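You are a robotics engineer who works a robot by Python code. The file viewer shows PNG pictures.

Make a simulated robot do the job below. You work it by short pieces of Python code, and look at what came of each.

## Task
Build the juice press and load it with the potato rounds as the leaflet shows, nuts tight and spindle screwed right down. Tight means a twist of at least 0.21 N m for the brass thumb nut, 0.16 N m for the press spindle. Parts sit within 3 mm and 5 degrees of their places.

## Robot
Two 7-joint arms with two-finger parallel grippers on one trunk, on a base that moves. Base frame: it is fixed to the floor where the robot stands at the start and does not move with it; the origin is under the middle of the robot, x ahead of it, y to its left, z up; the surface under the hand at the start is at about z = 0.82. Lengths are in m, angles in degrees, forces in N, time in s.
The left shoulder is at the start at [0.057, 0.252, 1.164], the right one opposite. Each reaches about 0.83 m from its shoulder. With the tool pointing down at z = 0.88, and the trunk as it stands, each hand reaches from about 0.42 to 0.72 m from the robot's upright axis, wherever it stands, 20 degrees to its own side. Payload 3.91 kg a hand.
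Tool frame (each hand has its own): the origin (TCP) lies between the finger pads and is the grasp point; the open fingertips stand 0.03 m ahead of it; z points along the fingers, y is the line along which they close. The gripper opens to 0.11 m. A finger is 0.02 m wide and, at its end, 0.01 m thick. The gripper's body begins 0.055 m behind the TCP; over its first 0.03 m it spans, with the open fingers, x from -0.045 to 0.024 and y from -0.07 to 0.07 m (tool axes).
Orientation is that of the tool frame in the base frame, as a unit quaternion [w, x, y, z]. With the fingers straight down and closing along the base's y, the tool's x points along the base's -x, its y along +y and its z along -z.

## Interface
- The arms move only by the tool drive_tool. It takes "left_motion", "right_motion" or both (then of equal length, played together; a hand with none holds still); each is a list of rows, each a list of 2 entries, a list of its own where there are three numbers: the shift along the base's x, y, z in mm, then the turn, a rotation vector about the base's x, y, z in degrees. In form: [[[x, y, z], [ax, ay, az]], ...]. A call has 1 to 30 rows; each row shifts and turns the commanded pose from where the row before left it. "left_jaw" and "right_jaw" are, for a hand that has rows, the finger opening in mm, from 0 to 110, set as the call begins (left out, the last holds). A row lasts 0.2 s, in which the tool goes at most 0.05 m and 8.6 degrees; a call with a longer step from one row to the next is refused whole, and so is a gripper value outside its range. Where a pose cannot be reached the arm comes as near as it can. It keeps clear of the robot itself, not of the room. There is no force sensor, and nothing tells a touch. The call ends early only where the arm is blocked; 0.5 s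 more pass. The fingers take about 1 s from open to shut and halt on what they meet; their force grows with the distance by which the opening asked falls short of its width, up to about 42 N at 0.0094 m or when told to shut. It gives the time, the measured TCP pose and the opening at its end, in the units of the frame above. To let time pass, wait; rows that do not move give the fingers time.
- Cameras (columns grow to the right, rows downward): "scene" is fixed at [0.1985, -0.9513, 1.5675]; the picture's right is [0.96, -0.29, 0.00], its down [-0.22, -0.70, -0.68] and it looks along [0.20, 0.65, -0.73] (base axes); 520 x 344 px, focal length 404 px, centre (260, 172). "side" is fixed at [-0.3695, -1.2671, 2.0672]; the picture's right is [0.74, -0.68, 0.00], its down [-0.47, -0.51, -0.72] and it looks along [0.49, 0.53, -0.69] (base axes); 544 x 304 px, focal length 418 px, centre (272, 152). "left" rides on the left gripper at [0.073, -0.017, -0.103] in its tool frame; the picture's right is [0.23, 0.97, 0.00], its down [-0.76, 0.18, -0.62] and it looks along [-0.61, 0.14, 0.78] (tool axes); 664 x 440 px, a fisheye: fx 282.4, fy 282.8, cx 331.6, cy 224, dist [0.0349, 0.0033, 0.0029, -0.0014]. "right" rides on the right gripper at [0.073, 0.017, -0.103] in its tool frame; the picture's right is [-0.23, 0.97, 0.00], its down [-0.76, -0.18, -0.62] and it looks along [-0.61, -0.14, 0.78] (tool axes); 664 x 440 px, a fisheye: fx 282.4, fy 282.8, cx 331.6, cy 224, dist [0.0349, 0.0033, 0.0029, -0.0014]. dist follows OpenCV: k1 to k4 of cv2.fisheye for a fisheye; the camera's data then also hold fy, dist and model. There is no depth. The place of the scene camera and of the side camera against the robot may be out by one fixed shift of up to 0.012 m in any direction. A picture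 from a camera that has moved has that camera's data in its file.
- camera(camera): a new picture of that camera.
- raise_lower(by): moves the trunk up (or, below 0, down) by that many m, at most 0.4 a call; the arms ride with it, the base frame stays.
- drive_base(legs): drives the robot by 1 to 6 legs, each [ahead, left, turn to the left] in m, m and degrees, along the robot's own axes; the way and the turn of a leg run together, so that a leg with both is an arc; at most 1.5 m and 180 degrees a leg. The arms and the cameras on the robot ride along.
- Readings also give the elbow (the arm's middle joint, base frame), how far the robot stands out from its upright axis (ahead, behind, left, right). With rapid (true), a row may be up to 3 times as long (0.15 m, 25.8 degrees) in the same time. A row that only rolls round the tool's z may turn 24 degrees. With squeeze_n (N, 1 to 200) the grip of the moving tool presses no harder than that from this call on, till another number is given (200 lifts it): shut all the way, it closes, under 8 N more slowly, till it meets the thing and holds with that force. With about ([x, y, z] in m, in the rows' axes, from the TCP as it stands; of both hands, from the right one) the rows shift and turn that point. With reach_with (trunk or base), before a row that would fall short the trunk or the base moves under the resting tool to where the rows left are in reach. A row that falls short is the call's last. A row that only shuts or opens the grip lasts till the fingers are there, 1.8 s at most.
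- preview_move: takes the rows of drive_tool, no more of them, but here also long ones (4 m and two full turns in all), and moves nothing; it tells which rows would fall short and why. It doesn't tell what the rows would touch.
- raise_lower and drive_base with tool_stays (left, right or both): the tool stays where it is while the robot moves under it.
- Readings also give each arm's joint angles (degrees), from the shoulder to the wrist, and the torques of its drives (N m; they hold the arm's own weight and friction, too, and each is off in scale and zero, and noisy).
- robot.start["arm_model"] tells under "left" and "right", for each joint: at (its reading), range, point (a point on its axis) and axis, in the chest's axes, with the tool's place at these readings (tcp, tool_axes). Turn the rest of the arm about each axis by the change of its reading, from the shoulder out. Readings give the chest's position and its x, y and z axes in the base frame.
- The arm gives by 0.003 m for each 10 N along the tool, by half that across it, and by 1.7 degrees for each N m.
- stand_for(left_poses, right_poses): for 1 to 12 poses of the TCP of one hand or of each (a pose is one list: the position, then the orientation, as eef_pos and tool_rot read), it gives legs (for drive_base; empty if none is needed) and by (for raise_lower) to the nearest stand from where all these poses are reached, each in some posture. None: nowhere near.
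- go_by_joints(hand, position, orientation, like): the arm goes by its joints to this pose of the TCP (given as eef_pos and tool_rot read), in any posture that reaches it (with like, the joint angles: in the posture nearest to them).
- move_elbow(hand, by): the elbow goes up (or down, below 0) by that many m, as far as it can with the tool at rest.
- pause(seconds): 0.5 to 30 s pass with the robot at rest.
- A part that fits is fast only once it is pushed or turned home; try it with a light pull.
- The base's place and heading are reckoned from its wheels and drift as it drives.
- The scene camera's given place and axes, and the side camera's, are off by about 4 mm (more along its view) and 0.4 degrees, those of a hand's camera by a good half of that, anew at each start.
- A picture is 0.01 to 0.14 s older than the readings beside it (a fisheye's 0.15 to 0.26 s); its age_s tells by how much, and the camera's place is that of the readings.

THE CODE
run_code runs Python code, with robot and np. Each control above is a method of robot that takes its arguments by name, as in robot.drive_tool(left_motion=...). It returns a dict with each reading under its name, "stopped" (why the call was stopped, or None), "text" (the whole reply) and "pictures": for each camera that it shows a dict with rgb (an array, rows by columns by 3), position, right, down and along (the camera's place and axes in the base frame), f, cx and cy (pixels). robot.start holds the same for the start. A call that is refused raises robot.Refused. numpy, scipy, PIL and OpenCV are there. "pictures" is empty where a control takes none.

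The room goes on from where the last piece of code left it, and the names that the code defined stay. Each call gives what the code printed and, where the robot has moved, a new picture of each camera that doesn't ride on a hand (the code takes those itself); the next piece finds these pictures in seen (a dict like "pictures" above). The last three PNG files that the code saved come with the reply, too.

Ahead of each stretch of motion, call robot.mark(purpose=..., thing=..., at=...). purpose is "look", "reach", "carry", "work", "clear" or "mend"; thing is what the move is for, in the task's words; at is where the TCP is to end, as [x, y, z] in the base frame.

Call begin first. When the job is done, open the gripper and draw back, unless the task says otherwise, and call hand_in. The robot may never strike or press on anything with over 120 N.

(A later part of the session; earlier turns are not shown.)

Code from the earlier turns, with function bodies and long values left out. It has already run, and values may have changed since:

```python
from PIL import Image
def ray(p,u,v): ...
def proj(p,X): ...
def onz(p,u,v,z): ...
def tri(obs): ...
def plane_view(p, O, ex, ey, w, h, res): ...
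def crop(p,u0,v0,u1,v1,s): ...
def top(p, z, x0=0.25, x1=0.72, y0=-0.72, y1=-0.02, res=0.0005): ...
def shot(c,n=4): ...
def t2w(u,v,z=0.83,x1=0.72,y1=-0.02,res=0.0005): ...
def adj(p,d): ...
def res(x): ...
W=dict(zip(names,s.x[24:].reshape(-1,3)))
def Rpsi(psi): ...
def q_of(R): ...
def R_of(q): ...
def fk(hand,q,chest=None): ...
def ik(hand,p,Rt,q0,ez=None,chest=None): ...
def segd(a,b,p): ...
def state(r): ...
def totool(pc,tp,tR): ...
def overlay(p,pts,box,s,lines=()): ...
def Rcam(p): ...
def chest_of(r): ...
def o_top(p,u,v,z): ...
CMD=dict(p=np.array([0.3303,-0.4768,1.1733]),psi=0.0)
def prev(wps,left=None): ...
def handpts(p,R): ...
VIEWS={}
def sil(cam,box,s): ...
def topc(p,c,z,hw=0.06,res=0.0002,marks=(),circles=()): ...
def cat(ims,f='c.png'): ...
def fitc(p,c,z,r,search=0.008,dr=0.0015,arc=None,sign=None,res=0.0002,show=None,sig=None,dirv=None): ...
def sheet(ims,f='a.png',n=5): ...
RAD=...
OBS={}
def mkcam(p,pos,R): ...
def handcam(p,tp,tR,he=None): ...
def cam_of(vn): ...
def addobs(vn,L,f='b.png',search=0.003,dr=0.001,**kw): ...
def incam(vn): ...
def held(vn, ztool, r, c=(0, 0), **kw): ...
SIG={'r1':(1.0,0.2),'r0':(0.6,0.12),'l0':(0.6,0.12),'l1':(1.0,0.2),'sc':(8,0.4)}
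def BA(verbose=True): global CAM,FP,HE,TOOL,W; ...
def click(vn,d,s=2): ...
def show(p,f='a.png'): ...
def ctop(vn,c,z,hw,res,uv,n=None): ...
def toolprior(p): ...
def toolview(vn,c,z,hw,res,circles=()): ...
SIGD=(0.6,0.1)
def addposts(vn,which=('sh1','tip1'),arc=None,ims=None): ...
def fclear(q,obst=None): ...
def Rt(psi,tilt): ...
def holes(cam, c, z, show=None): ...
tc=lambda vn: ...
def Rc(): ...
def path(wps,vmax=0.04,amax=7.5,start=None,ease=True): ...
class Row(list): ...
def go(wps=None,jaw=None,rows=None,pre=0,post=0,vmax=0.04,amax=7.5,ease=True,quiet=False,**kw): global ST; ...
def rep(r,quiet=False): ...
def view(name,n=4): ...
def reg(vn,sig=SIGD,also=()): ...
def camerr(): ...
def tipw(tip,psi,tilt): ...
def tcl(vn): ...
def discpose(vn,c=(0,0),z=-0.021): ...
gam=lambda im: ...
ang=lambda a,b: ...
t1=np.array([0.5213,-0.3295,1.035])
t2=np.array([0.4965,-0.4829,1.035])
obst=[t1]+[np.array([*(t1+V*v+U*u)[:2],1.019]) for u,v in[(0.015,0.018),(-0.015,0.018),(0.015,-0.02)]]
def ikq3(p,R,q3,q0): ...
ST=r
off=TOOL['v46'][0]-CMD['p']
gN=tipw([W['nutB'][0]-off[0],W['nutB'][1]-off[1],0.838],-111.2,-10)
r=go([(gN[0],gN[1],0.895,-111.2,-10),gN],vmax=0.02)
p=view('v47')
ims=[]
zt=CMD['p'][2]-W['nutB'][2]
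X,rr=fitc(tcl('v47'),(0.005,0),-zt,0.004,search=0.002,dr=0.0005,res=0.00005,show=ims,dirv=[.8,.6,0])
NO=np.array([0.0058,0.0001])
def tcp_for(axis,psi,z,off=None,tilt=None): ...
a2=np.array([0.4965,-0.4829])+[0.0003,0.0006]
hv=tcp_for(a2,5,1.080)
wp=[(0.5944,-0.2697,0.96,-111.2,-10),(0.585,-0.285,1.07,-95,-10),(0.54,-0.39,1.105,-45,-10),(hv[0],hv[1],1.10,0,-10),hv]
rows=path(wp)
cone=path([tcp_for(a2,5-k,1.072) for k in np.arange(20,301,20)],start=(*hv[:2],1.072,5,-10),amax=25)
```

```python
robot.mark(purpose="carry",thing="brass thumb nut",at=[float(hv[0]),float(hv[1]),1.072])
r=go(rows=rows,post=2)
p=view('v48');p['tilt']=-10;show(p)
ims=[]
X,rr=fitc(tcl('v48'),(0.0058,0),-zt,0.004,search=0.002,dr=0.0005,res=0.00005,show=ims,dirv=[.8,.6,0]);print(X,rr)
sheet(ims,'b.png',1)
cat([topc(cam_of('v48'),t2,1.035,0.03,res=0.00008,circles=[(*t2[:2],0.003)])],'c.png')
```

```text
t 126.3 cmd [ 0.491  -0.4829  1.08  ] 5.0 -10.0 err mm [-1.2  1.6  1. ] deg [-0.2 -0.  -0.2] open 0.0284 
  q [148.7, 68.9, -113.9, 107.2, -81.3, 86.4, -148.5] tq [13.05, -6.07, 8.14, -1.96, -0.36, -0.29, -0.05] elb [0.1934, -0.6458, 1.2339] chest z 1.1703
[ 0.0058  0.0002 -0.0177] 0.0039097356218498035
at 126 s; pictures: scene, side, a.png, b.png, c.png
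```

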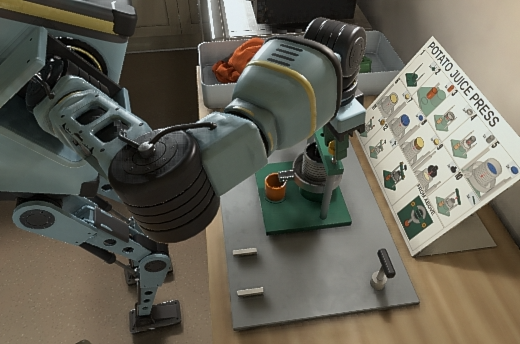

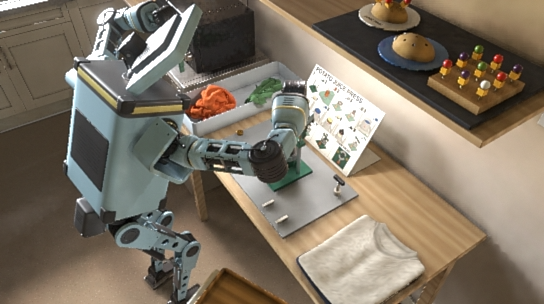

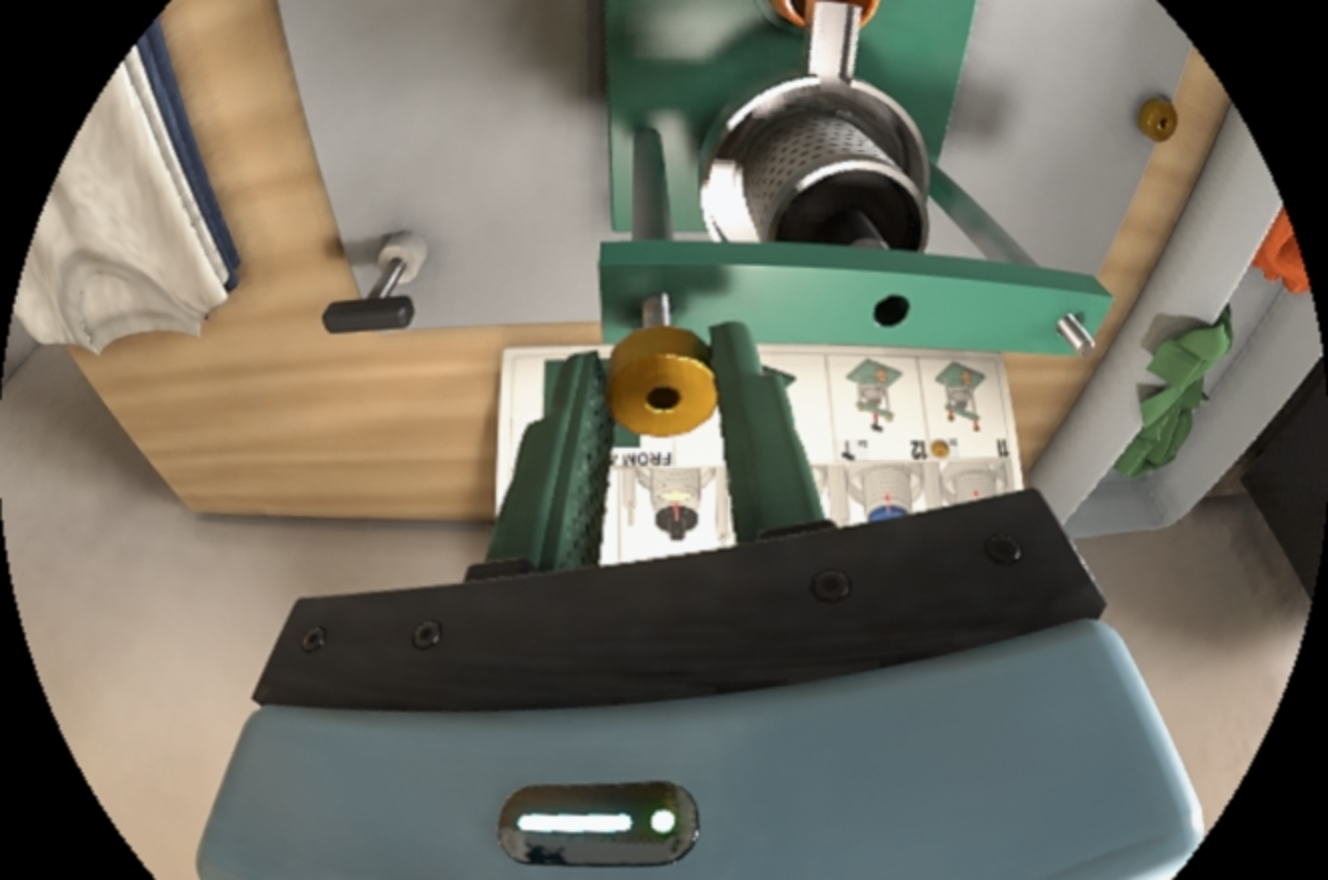

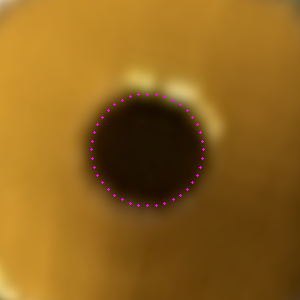

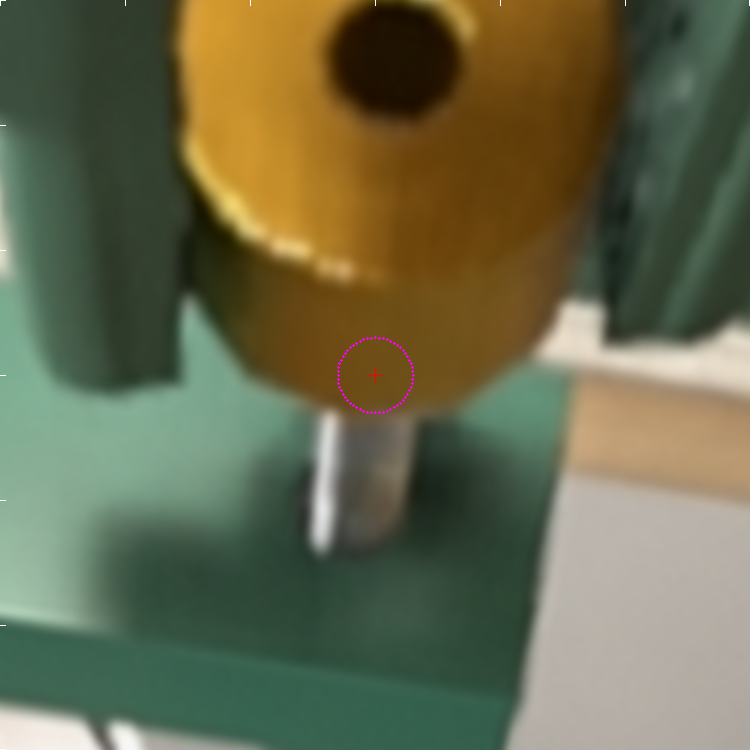

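```python
W['bh']=np.array([0.5088,-0.4058,1.019]);RAD['bh']=0.0066
ims=addposts('v44',('tip1',))+addobs('v44',['bh'],f=None,dr=0.0004,res=0.0001)
click('v44',dict(bNL=(372,111),bNR=(501,414),bFR=(797,356)));SIG['v44']=SIGD
ims+=addobs('v48',['bh','nutA'],f=None,dr=0.0004,res=0.0001)+addposts('v48',('tip1',))
click('v48',dict(bFR=(613,229)))
reg('v48',also=['v44']);print(W['bh'],W['tip1'],W['tip2'])
tp,tR=TOOL['v48'];Xn=tp+tR.apply(Rt(0,-10).inv().apply([0.0058,0.0001,-0.0377]));print('nut bottom',Xn)
sheet(ims,'b.png',5)
cat([gam(topc(CAM['v48'],t2,1.019,0.022,res=0.00006,circles=[(*t2[:2],0.004),(*t2[:2],0.005)])),gam(topc(CAM['v48'],Xn,Xn[2],0.022,res=0.00006,circles=[(*Xn[:2],0.015)]))],'c.png')
```

```text
tip1 [ 0.5212 -0.3296  1.0353] [-0.  0.] 3.0
bh [ 0.509  -0.4056  1.019 ] [0.2 0.2] 6.44
bh [ 0.5091 -0.4046  1.019 ] [0.3 1.2] 6.2
nutA [ 0.4868 -0.1303  0.849 ] [-0.9  1.3] 3.4
tip1 [ 0.5188 -0.3291  1.0353] [-2.4  0.4] 3.4
HE [ 1.94  1.23  0.72 -0.06 -0.04 -0.08] +- [0.27 0.17 1.14 0.04 0.05 0.05] finger [ 9.6 29.2  0.6] [0.1 1.3 0.2] base [0.25 0.08 0.  ] cost 133.4 276
v44 [ 0.15 -0.09  0.06 -0.   -0.02  0.06] rms 0.23 []
v48 [ 0.62 -0.38  0.11 -0.06 -0.04 -0.03] rms 0.6 [('tip1', [-0.7, 1.4])]
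v48 tool-cmd [-0.   0.1  0.4] [-0.25 -0.03 -0.25]
[ 0.5093 -0.4053  1.0193] [ 0.5211 -0.3295  1.0347] [ 0.496  -0.483   1.0345]
nut bottom [ 0.4968 -0.4824  1.0427]
at 126 s; pictures: b.png, c.png
```

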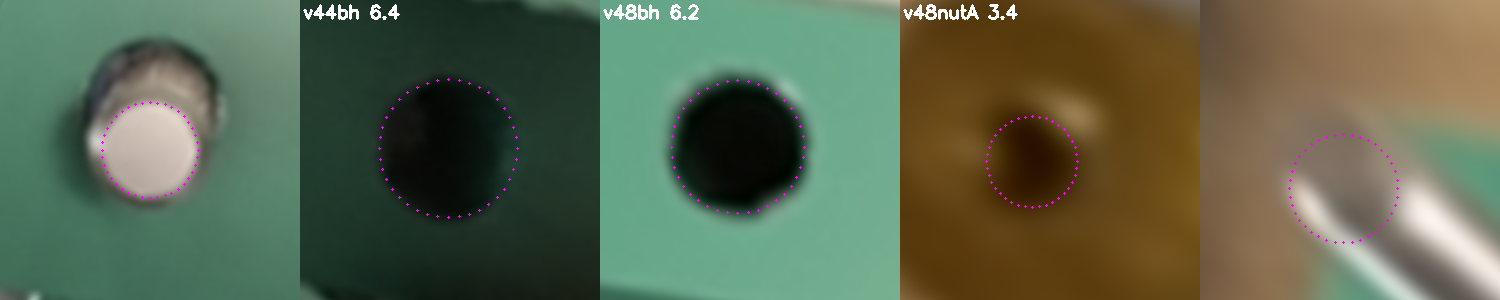

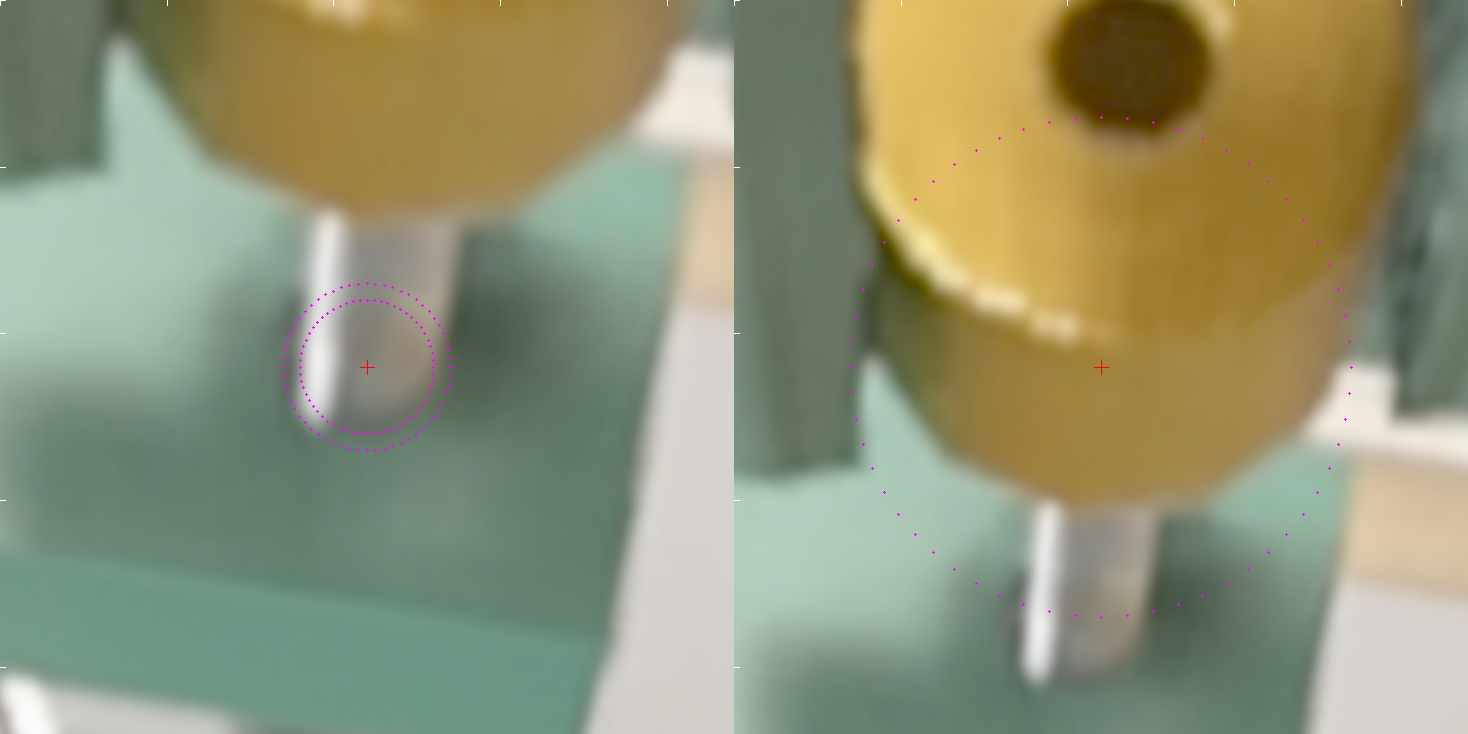

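```python
import inspect
print(CMD, a2, t1, t2, zt)
p=view('v49'); show(p)
```

```text
{'p': array([ 0.491 , -0.4829,  1.08  ]), 'psi': np.float64(5.0), 'tilt': np.float64(-10.0)} [ 0.4968 -0.4823] [ 0.5213 -0.3295  1.035 ] [ 0.4965 -0.4829  1.035 ] 0.017695300487193477
at 126 s; pictures: a.png
```

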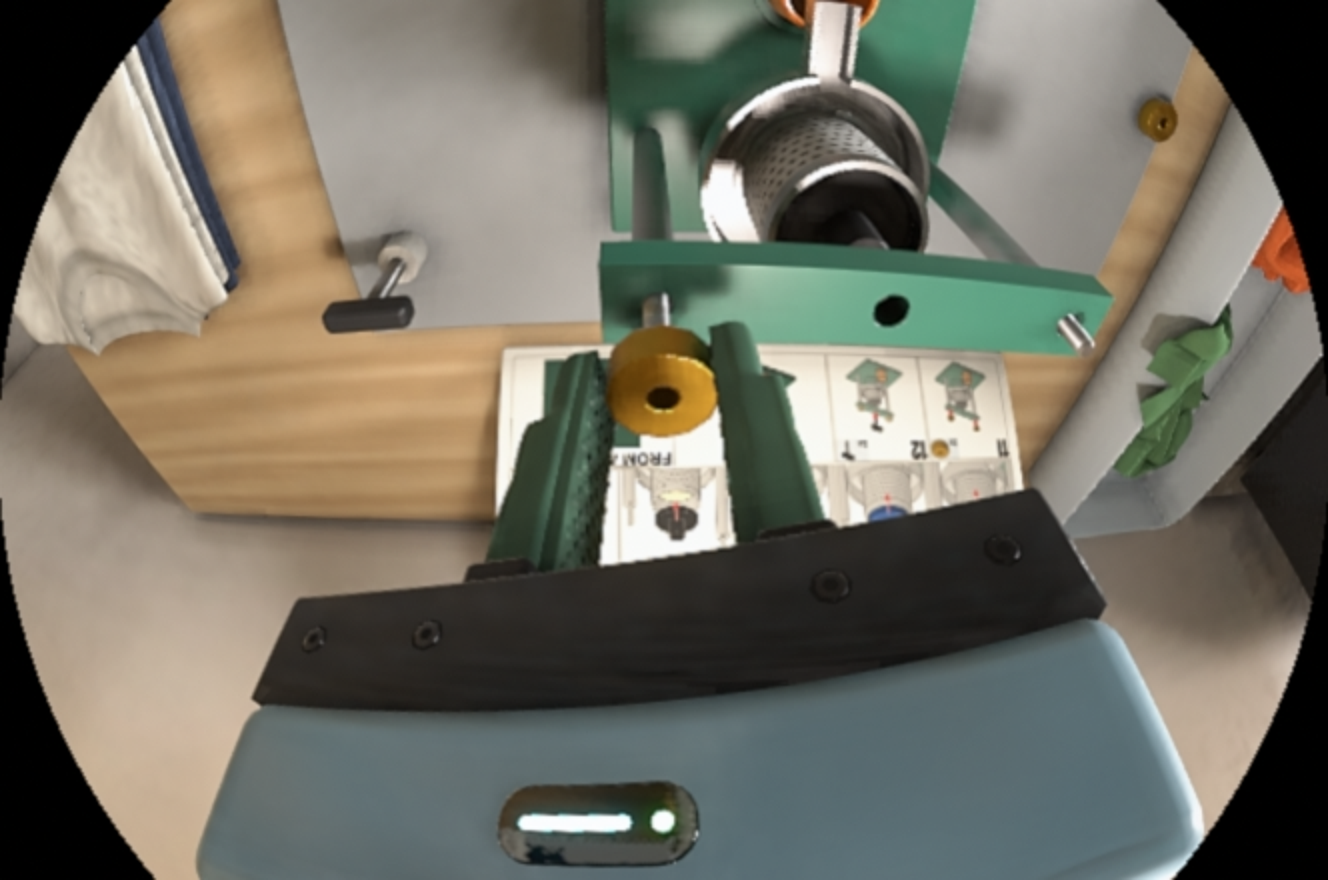

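```python
im=p['rgb']
def zoom(im,u,v,hw,hh,s): return np.array(Image.fromarray(im[v-hh:v+hh,u-hw:u+hw]).resize((2*hw*s,2*hh*s),Image.BICUBIC))
a=zoom(im,331,175,45,50,8); b=zoom(im,579,60,22,25,16)
Image.fromarray(np.hstack([a,b])).save('b.png')
```

```text
at 126 s; pictures: b.png
```

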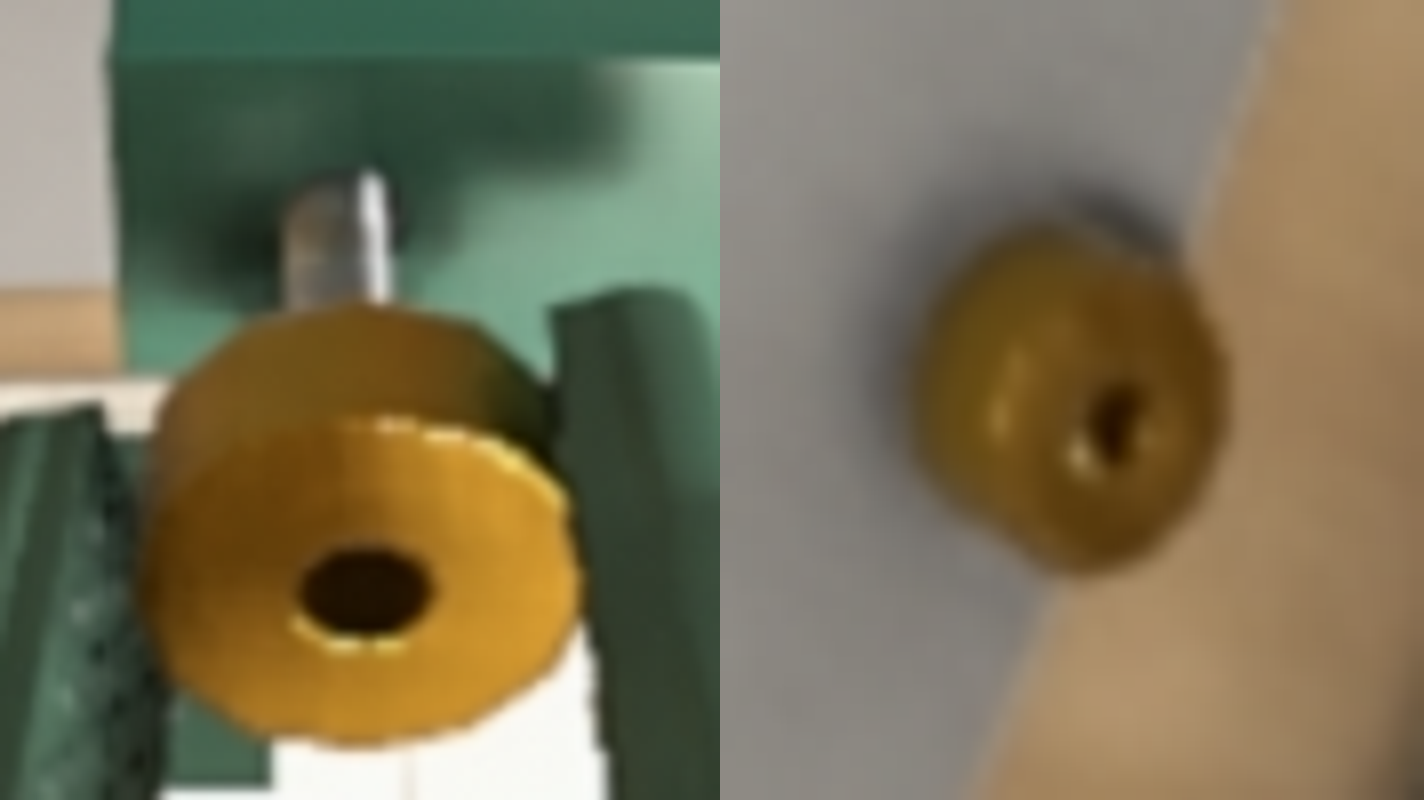

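```python
OBS.pop(('v48','tip1'),None)
a2=np.array([0.4964,-0.4828])
rep(ST)
robot.mark(purpose='carry',thing='brass thumb nut',at=list(tcp_for(a2,5,1.070)[:3]))
go([tcp_for(a2,5,1.0765),tcp_for(a2,5,1.0705)],vmax=0.003,post=2)
p=view('v50');im=p['rgb']
Image.fromarray(np.hstack([a,zoom(im,331,175,45,50,8)])).save('b.png')
```

```text
t 126.3 cmd [ 0.491  -0.4829  1.08  ] 5.0 -10.0 err mm [-1.2  1.6  1. ] deg [-0.2 -0.  -0.2] open 0.0284 
  q [148.7, 68.9, -113.9, 107.2, -81.3, 86.4, -148.5] tq [13.05, -6.07, 8.14, -1.96, -0.36, -0.29, -0.05] elb [0.1934, -0.6458, 1.2339] chest z 1.1703
t 127.7 cmd [ 0.4906 -0.4834  1.0705] 5.0 -10.0 err mm [-1.1 -0.1 -0.1] deg [-0.2  0.1 -0.3] open 0.0284 
  q [147.7, 69.3, -114.1, 107.7, -82.2, 85.4, -148.3] tq [12.9, -6.14, 7.9, -1.5, -0.34, -0.41, -0.07] elb [0.1944, -0.6453, 1.2335] chest z 1.1703
at 128 s; pictures: scene, side, b.png
```

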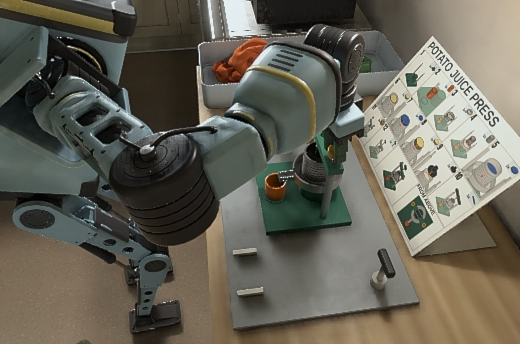

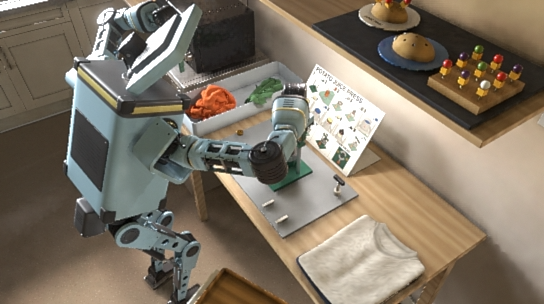

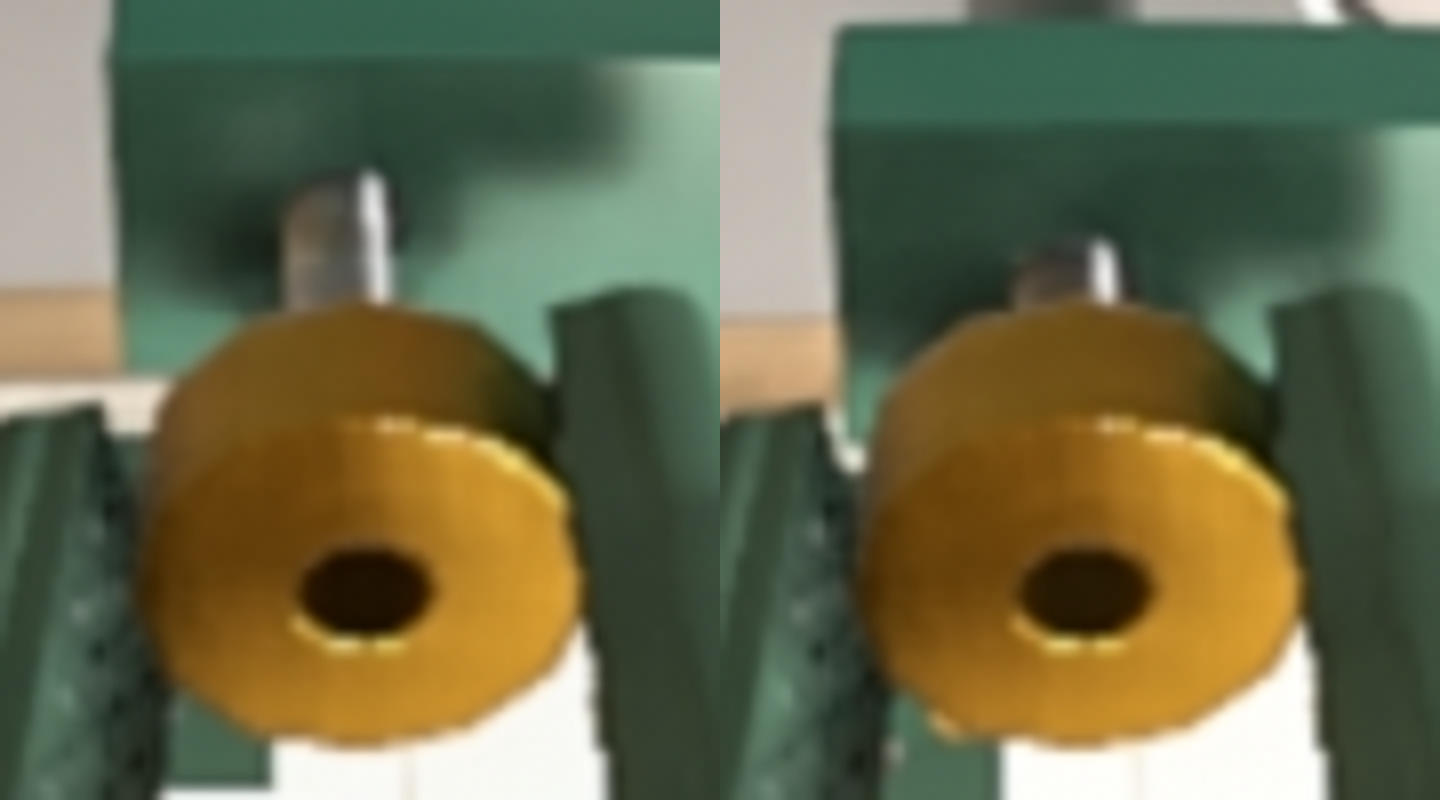

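```python
go([tcp_for(a2,5,1.067)],vmax=0.002,post=2)
p=view('v51');im=p['rgb']
Image.fromarray(np.hstack([zoom(VIEWS['v50']['rgb'],331,175,45,50,8),zoom(im,331,175,45,50,8)])).save('b.png')
```

```text
t 128.8 cmd [ 0.4906 -0.4834  1.067 ] 5.0 -10.0 err mm [-0.5 -0.3  1.4] deg [-0.2  0.1 -0.3] open 0.0284 
  q [147.3, 69.4, -114.2, 107.8, -82.4, 85.1, -148.3] tq [12.93, -6.21, 7.95, -1.76, -0.37, -0.4, -0.12] elb [0.1938, -0.6462, 1.2285] chest z 1.1703
at 129 s; pictures: scene, side, b.png
```

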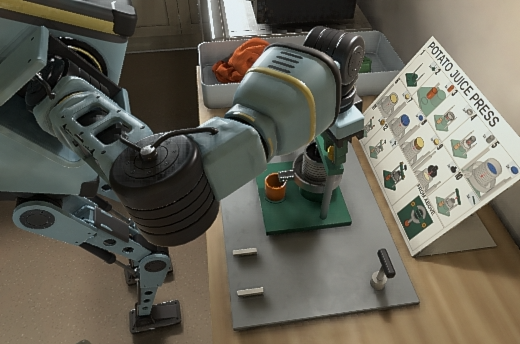

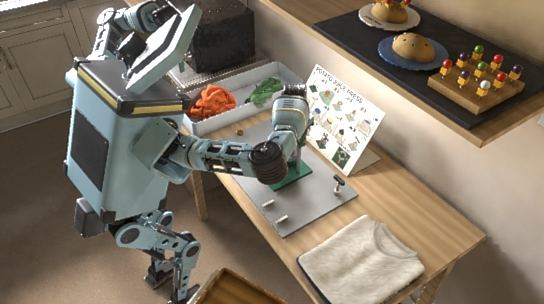

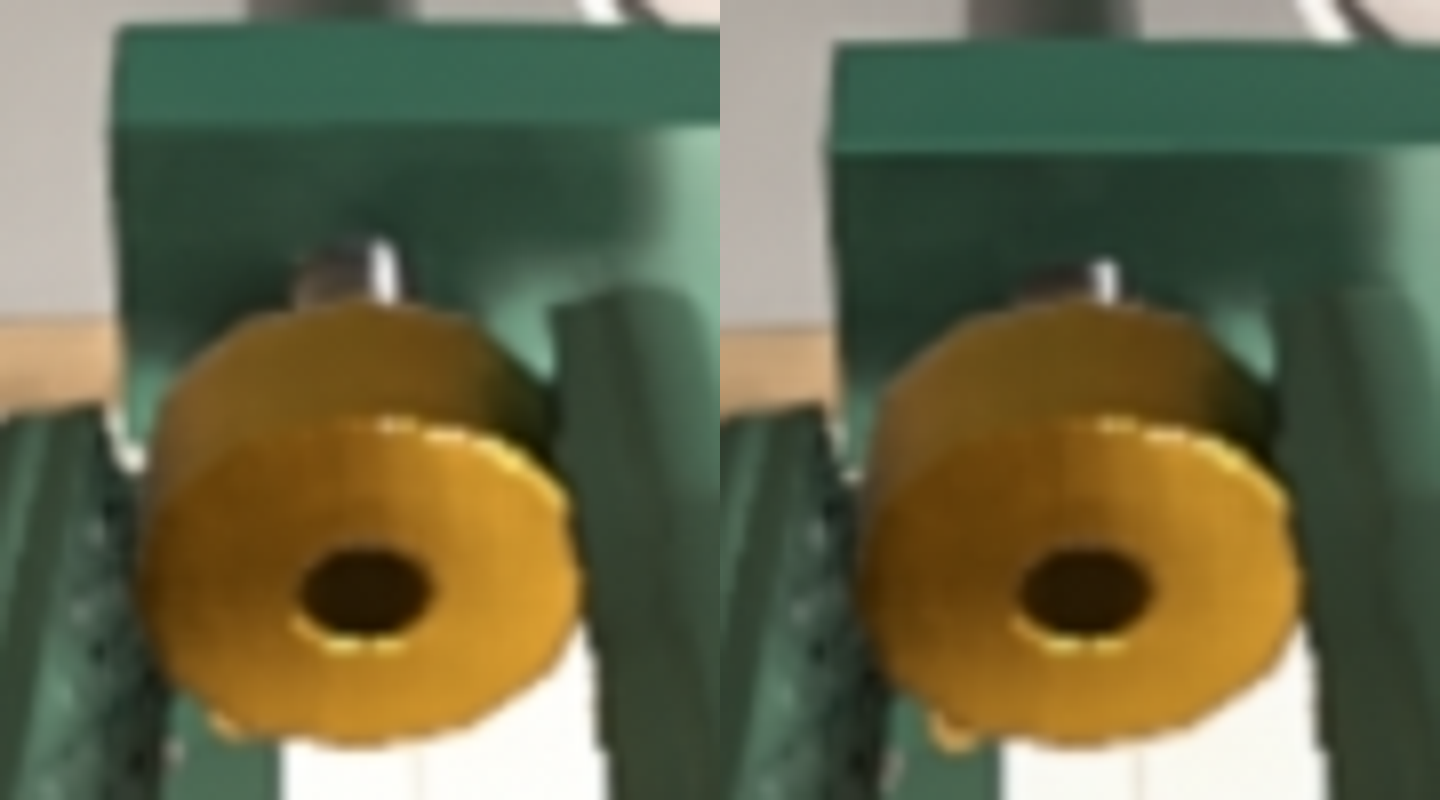

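```python
go([tcp_for(a2,5,1.0635)],vmax=0.002,post=2)
p=view('v52');im=p['rgb']
Image.fromarray(np.hstack([zoom(VIEWS['v51']['rgb'],331,175,45,50,8),zoom(im,331,175,45,50,8)])).save('b.png')
```

```text
t 129.9 cmd [ 0.4906 -0.4834  1.0635] 5.0 -10.0 err mm [-0.1 -0.6  0.7] deg [-0.2 -0.  -0.3] open 0.0284 
  q [146.9, 69.5, -114.3, 107.9, -82.8, 84.6, -148.2] tq [12.75, -6.15, 7.99, -1.59, -0.39, -0.35, -0.11] elb [0.1983, -0.6442, 1.2273] chest z 1.1703
at 130 s; pictures: scene, side, b.png
```

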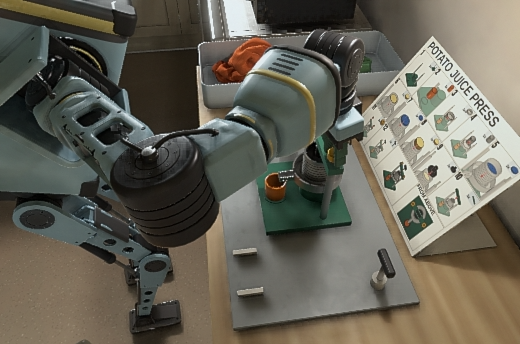

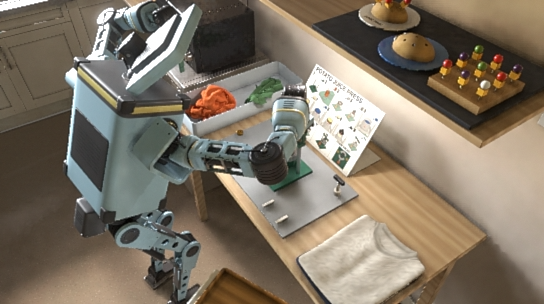

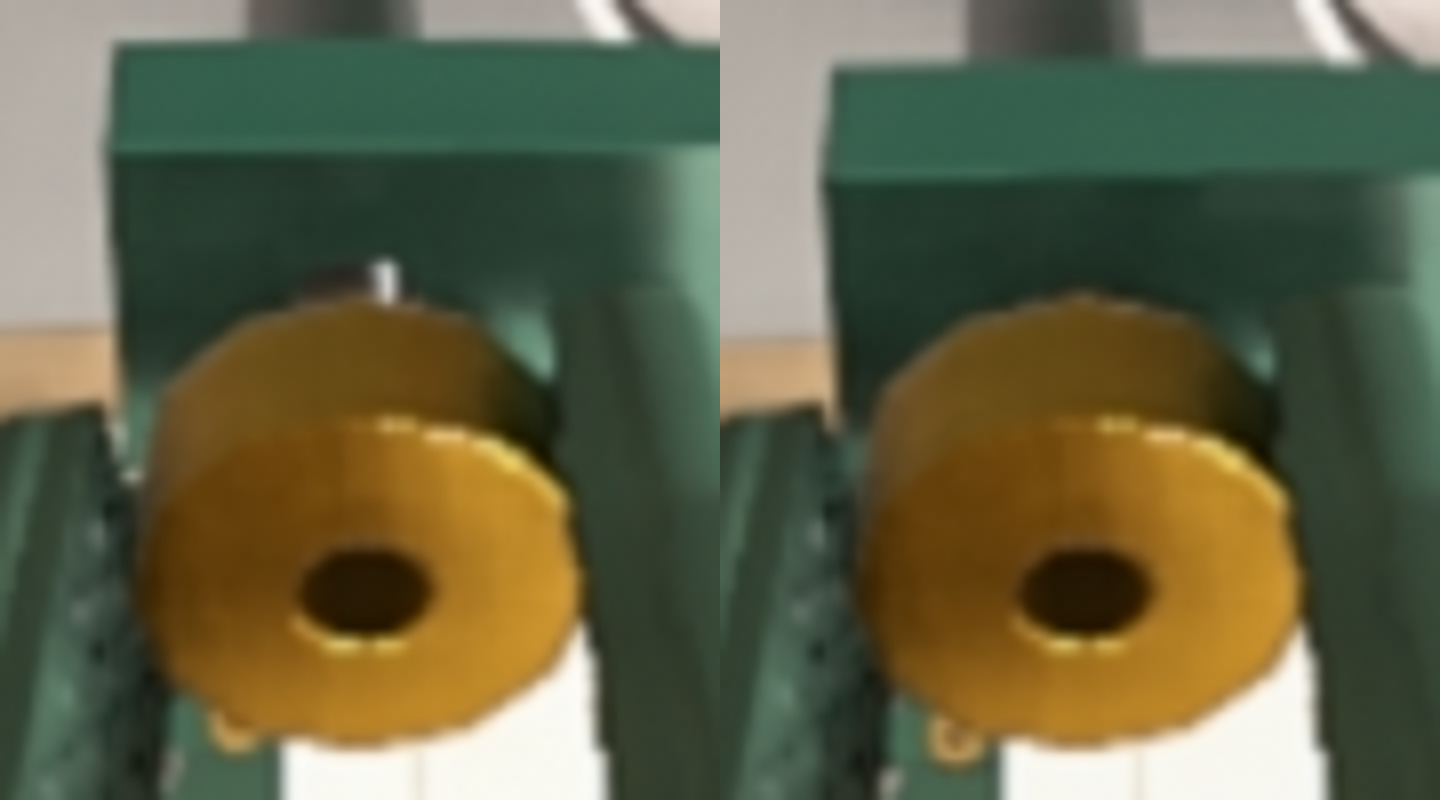

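```python
print([ (k,np.round(VIEWS[k]['cmd'][0],3).tolist(),round(VIEWS[k]['cmd'][1])) for k in list(VIEWS)[-12:]])
print(W['nutA'],W['nutB'])
from PIL import ImageDraw
def overlay(vn,circs,c,hw=24,s=12,cam=None):
    cm=cam_of(vn) if cam is None else cam
    u,v=np.round(proj(cm,c)).astype(int)
    im=Image.fromarray(cm['rgb'] if 'rgb' in cm else VIEWS[vn]['rgb']).crop((u-hw,v-hw,u+hw,v+hw)).resize((2*hw*s,2*hw*s),Image.BICUBIC)
    d=ImageDraw.Draw(im)
    for (x,y,z,r,col) in circs:
        t=np.linspace(0,2*np.pi,48)
        P=proj(cm,np.c_[x+r*np.cos(t),y+r*np.sin(t),z+0*t])
        for q in P: 
            X=(q[0]-(u-hw)+0.5)*s;Y=(q[1]-(v-hw)+0.5)*s;d.ellipse((X-1,Y-1,X+1,Y+1),fill=col)
    return np.array(im)
ims=[]
for vn in list(VIEWS)[-16:]:
    cm=cam_of(vn);n=W['nutA'];u,v=proj(cm,n)
    d=n-cm['position']
    print(vn,round(u),round(v),round(np.linalg.norm(d),3),round(np.degrees(np.arccos(-d[2]/np.linalg.norm(d)))))
```

```text
[('v41', [0.303, -0.555, 0.915], -99), ('v42', [0.303, -0.554, 0.872], -99), ('v43', [0.509, -0.406, 1.075], -99), ('v44', [0.509, -0.406, 1.035], -99), ('v45', [0.509, -0.406, 1.032], -99), ('v46', [0.593, -0.271, 0.925], -113), ('v47', [0.594, -0.27, 0.867], -111), ('v48', [0.491, -0.483, 1.08], 5), ('v49', [0.491, -0.483, 1.08], 5), ('v50', [0.491, -0.483, 1.07], 5), ('v51', [0.491, -0.483, 1.067], 5), ('v52', [0.491, -0.483, 1.064], 5)]
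[ 0.4877 -0.1316  0.8486] [ 0.5912 -0.2756  0.8485]
v37 106 223 0.238 56
v38 200 -114 0.365 35
v39 181 -130 0.333 39
v40 211 -104 0.39 32
v41 345 -339 0.421 66
v42 345 -352 0.406 72
v43 209 -104 0.39 33
v44 195 -118 0.357 36
v45 194 -118 0.356 36
v46 83 93 0.235 46
v47 26 136 0.198 58
v48 581 61 0.475 48
v49 580 61 0.475 48
v50 586 64 0.47 49
v51 588 64 0.467 49
v52 588 65 0.464 49
at 130 s; pictures: none, as the robot has not moved
```

```python
n=W['nutA'];ims=[]
for vn in ('v37','v46','v47'):
    ims.append(overlay(vn,[(n[0],n[1],0.8486,0.015,'white'),(n[0],n[1],0.8366,0.015,'red'),(n[0],n[1],0.829,0.015,'blue')],n-[0,0,0.008],hw=30,s=8))
top=np.hstack(ims)
bot=np.hstack([overlay(vn,[],n-[0,0,0.008],hw=30,s=8) for vn in ('v37','v46','v47')])
Image.fromarray(np.vstack([top,bot])).save('b.png')
```

```text
at 130 s; pictures: b.png
```

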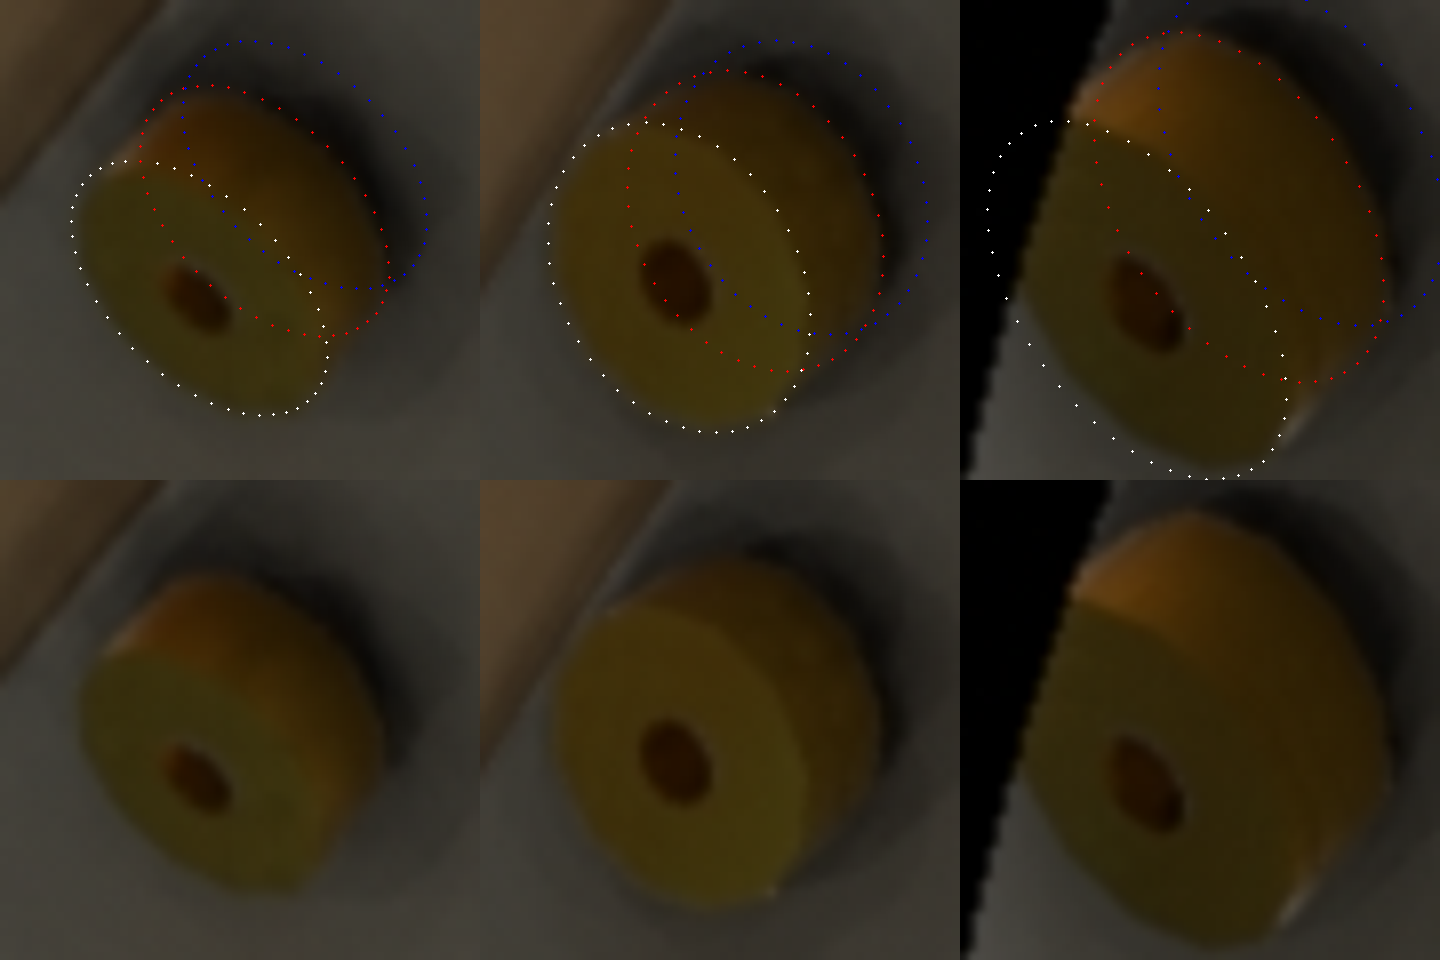

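```python
go([tcp_for(a2,5,1.060)],vmax=0.002,post=2)
p=view('v53');im=p['rgb']
Image.fromarray(np.hstack([zoom(VIEWS['v52']['rgb'],331,175,45,50,8),zoom(im,331,175,45,50,8)])).save('b.png')
```

```text
t 131.0 cmd [ 0.4906 -0.4834  1.06  ] 5.0 -10.0 err mm [ 0.4 -0.5  1. ] deg [-0.2  0.1 -0.3] open 0.0284 
  q [146.5, 69.6, -114.4, 108.0, -83.0, 84.2, -148.1] tq [12.86, -6.36, 7.94, -1.78, -0.4, -0.44, -0.1] elb [0.1919, -0.6433, 1.2285] chest z 1.1703
at 131 s; pictures: scene, side, b.png
```

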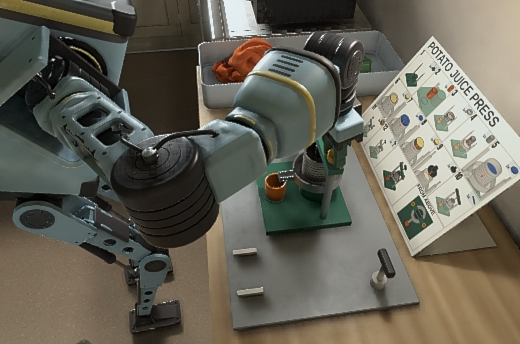

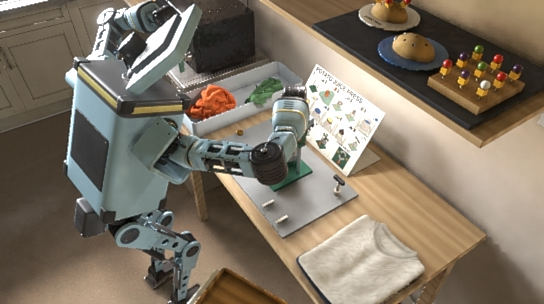

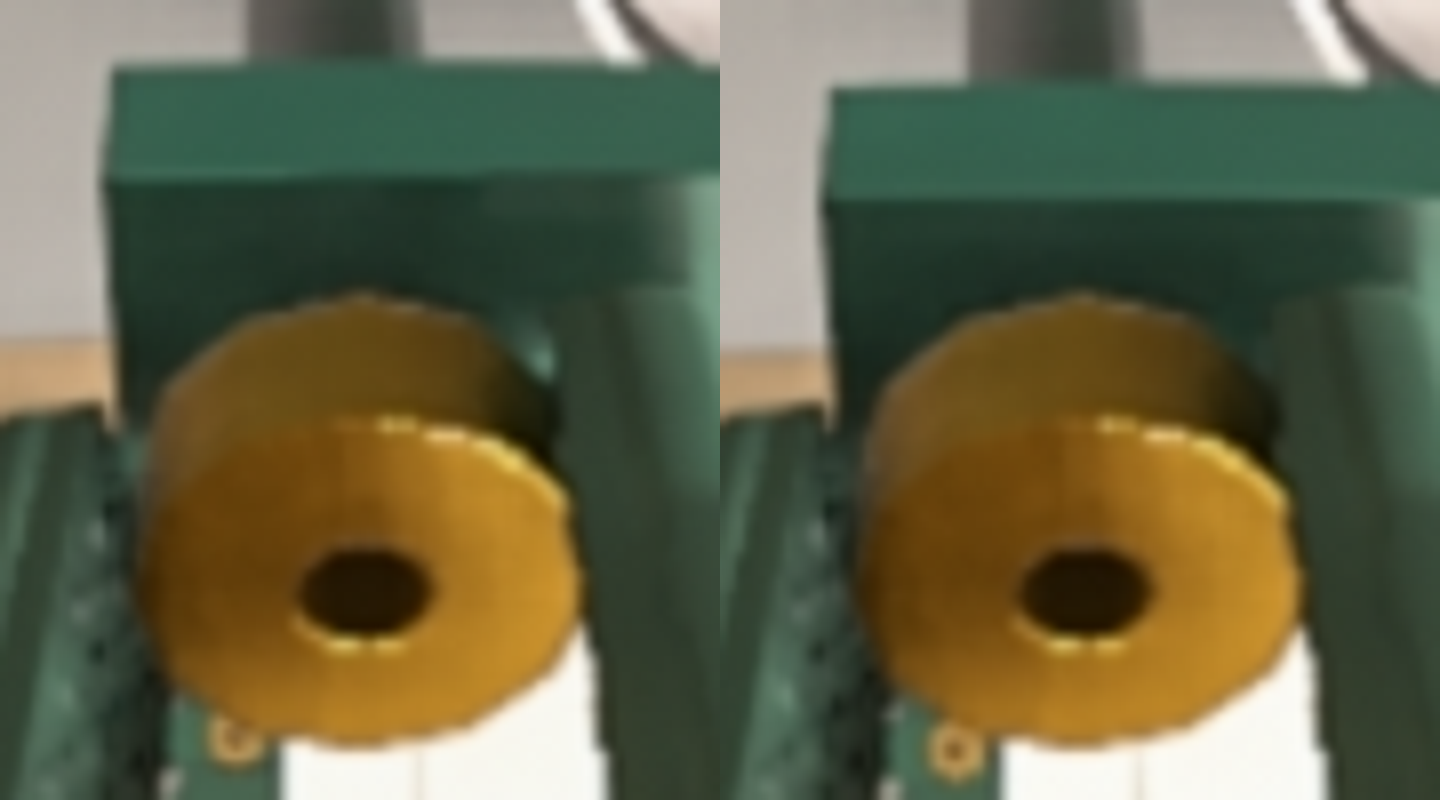

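```python
go([tcp_for(a2,5,1.057)],vmax=0.002,post=2)
p=view('v54');im=p['rgb']
Image.fromarray(np.hstack([zoom(VIEWS['v53']['rgb'],331,175,45,50,8),zoom(im,331,175,45,50,8)])).save('b.png')
```

```text
t 132.1 cmd [ 0.4906 -0.4834  1.057 ] 5.0 -10.0 err mm [-0.6 -0.5  3.3] deg [-0.2 -0.  -0.3] open 0.0284 
  q [146.3, 69.6, -114.4, 108.1, -83.2, 84.1, -148.1] tq [11.51, -6.05, 7.33, -1.44, -0.4, -0.56, -0.09] elb [0.1955, -0.6415, 1.2275] chest z 1.1703
at 132 s; pictures: scene, side, b.png
```

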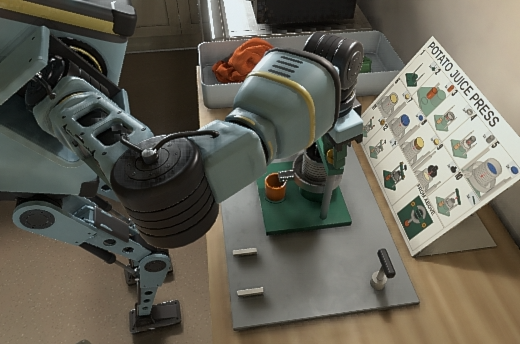

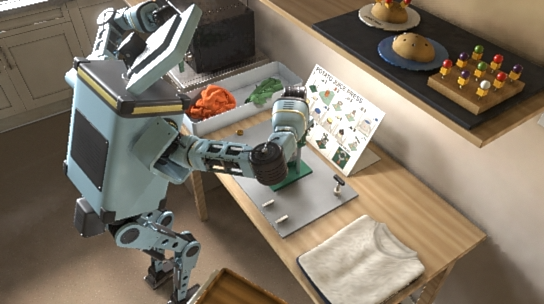

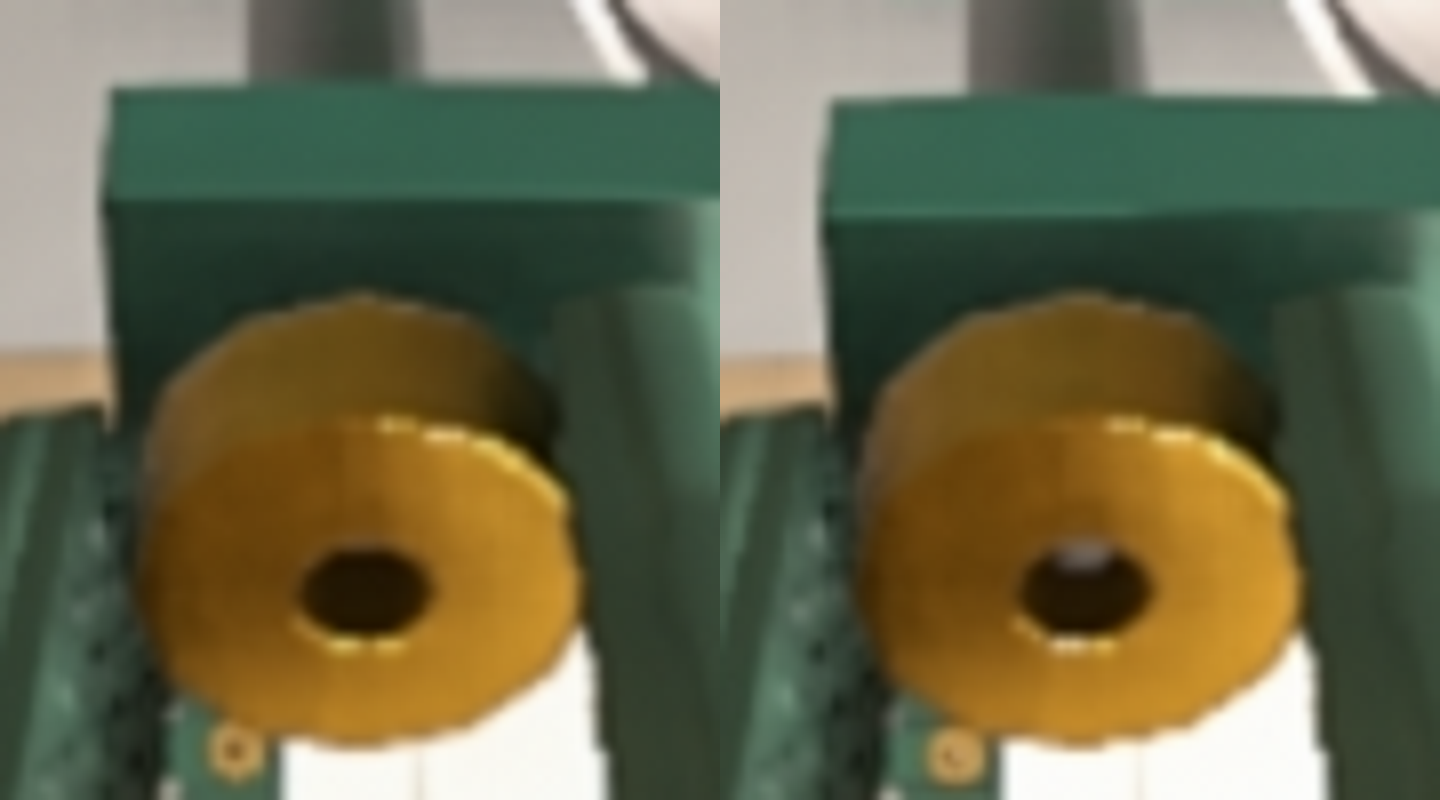

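```python
tq=np.array([robot.camera(camera='scene').get('right_joint torques',[np.nan]*7) for _ in range(6)]);print(tq[:,6],tq[:,0])
def arc(axis,psi0,psi1,z0,z1,step=8.4,off=None,tilt=None):
    n=int(np.ceil(abs(psi1-psi0)/step))
    ps=np.linspace(psi0,psi1,n+1);zs=np.linspace(z0,z1,n+1)
    Q=[np.r_[CMD['p'],CMD['psi'],CMD['tilt']]]+[np.array(tcp_for(axis,a,z,off,tilt)) for a,z in zip(ps[1:],zs[1:])]
    return [Row([((b-a)[:3]*1000).tolist(),np.degrees((Rt(b[3],b[4])*Rt(a[3],a[4]).inv()).as_rotvec()).tolist()],b[3]-a[3],b[4]-a[4]) for a,b in zip(Q[:-1],Q[1:])]
rows=arc(a2,5,-145,1.057,1.0566)
print(len(rows),robot.preview_move(right_motion=[list(x) for x in rows])['text'][:600])
robot.mark(purpose='work',thing='brass thumb nut',at=list(tcp_for(a2,-145,1.0566)[:3]))
go(rows=rows,squeeze_n=16,post=2)
p=view('v55');show(p)
```

```text
[nan nan nan nan nan nan] [nan nan nan nan nan nan]
18 every row is in reach
t 136.2 cmd [ 0.5011 -0.4794  1.0566] -145.0 -10.0 err mm [ 0.3 -0.   3. ] deg [ 0.1  0.  -0.3] open 0.0285 
  q [146.6, 55.4, -121.5, 93.4, -72.8, 95.2, -2.5] tq [14.29, -4.34, 6.33, -1.13, 0.01, 0.56, -0.05] elb [0.252, -0.6038, 1.2612] chest z 1.1704
at 136 s; pictures: scene, side, a.png
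```

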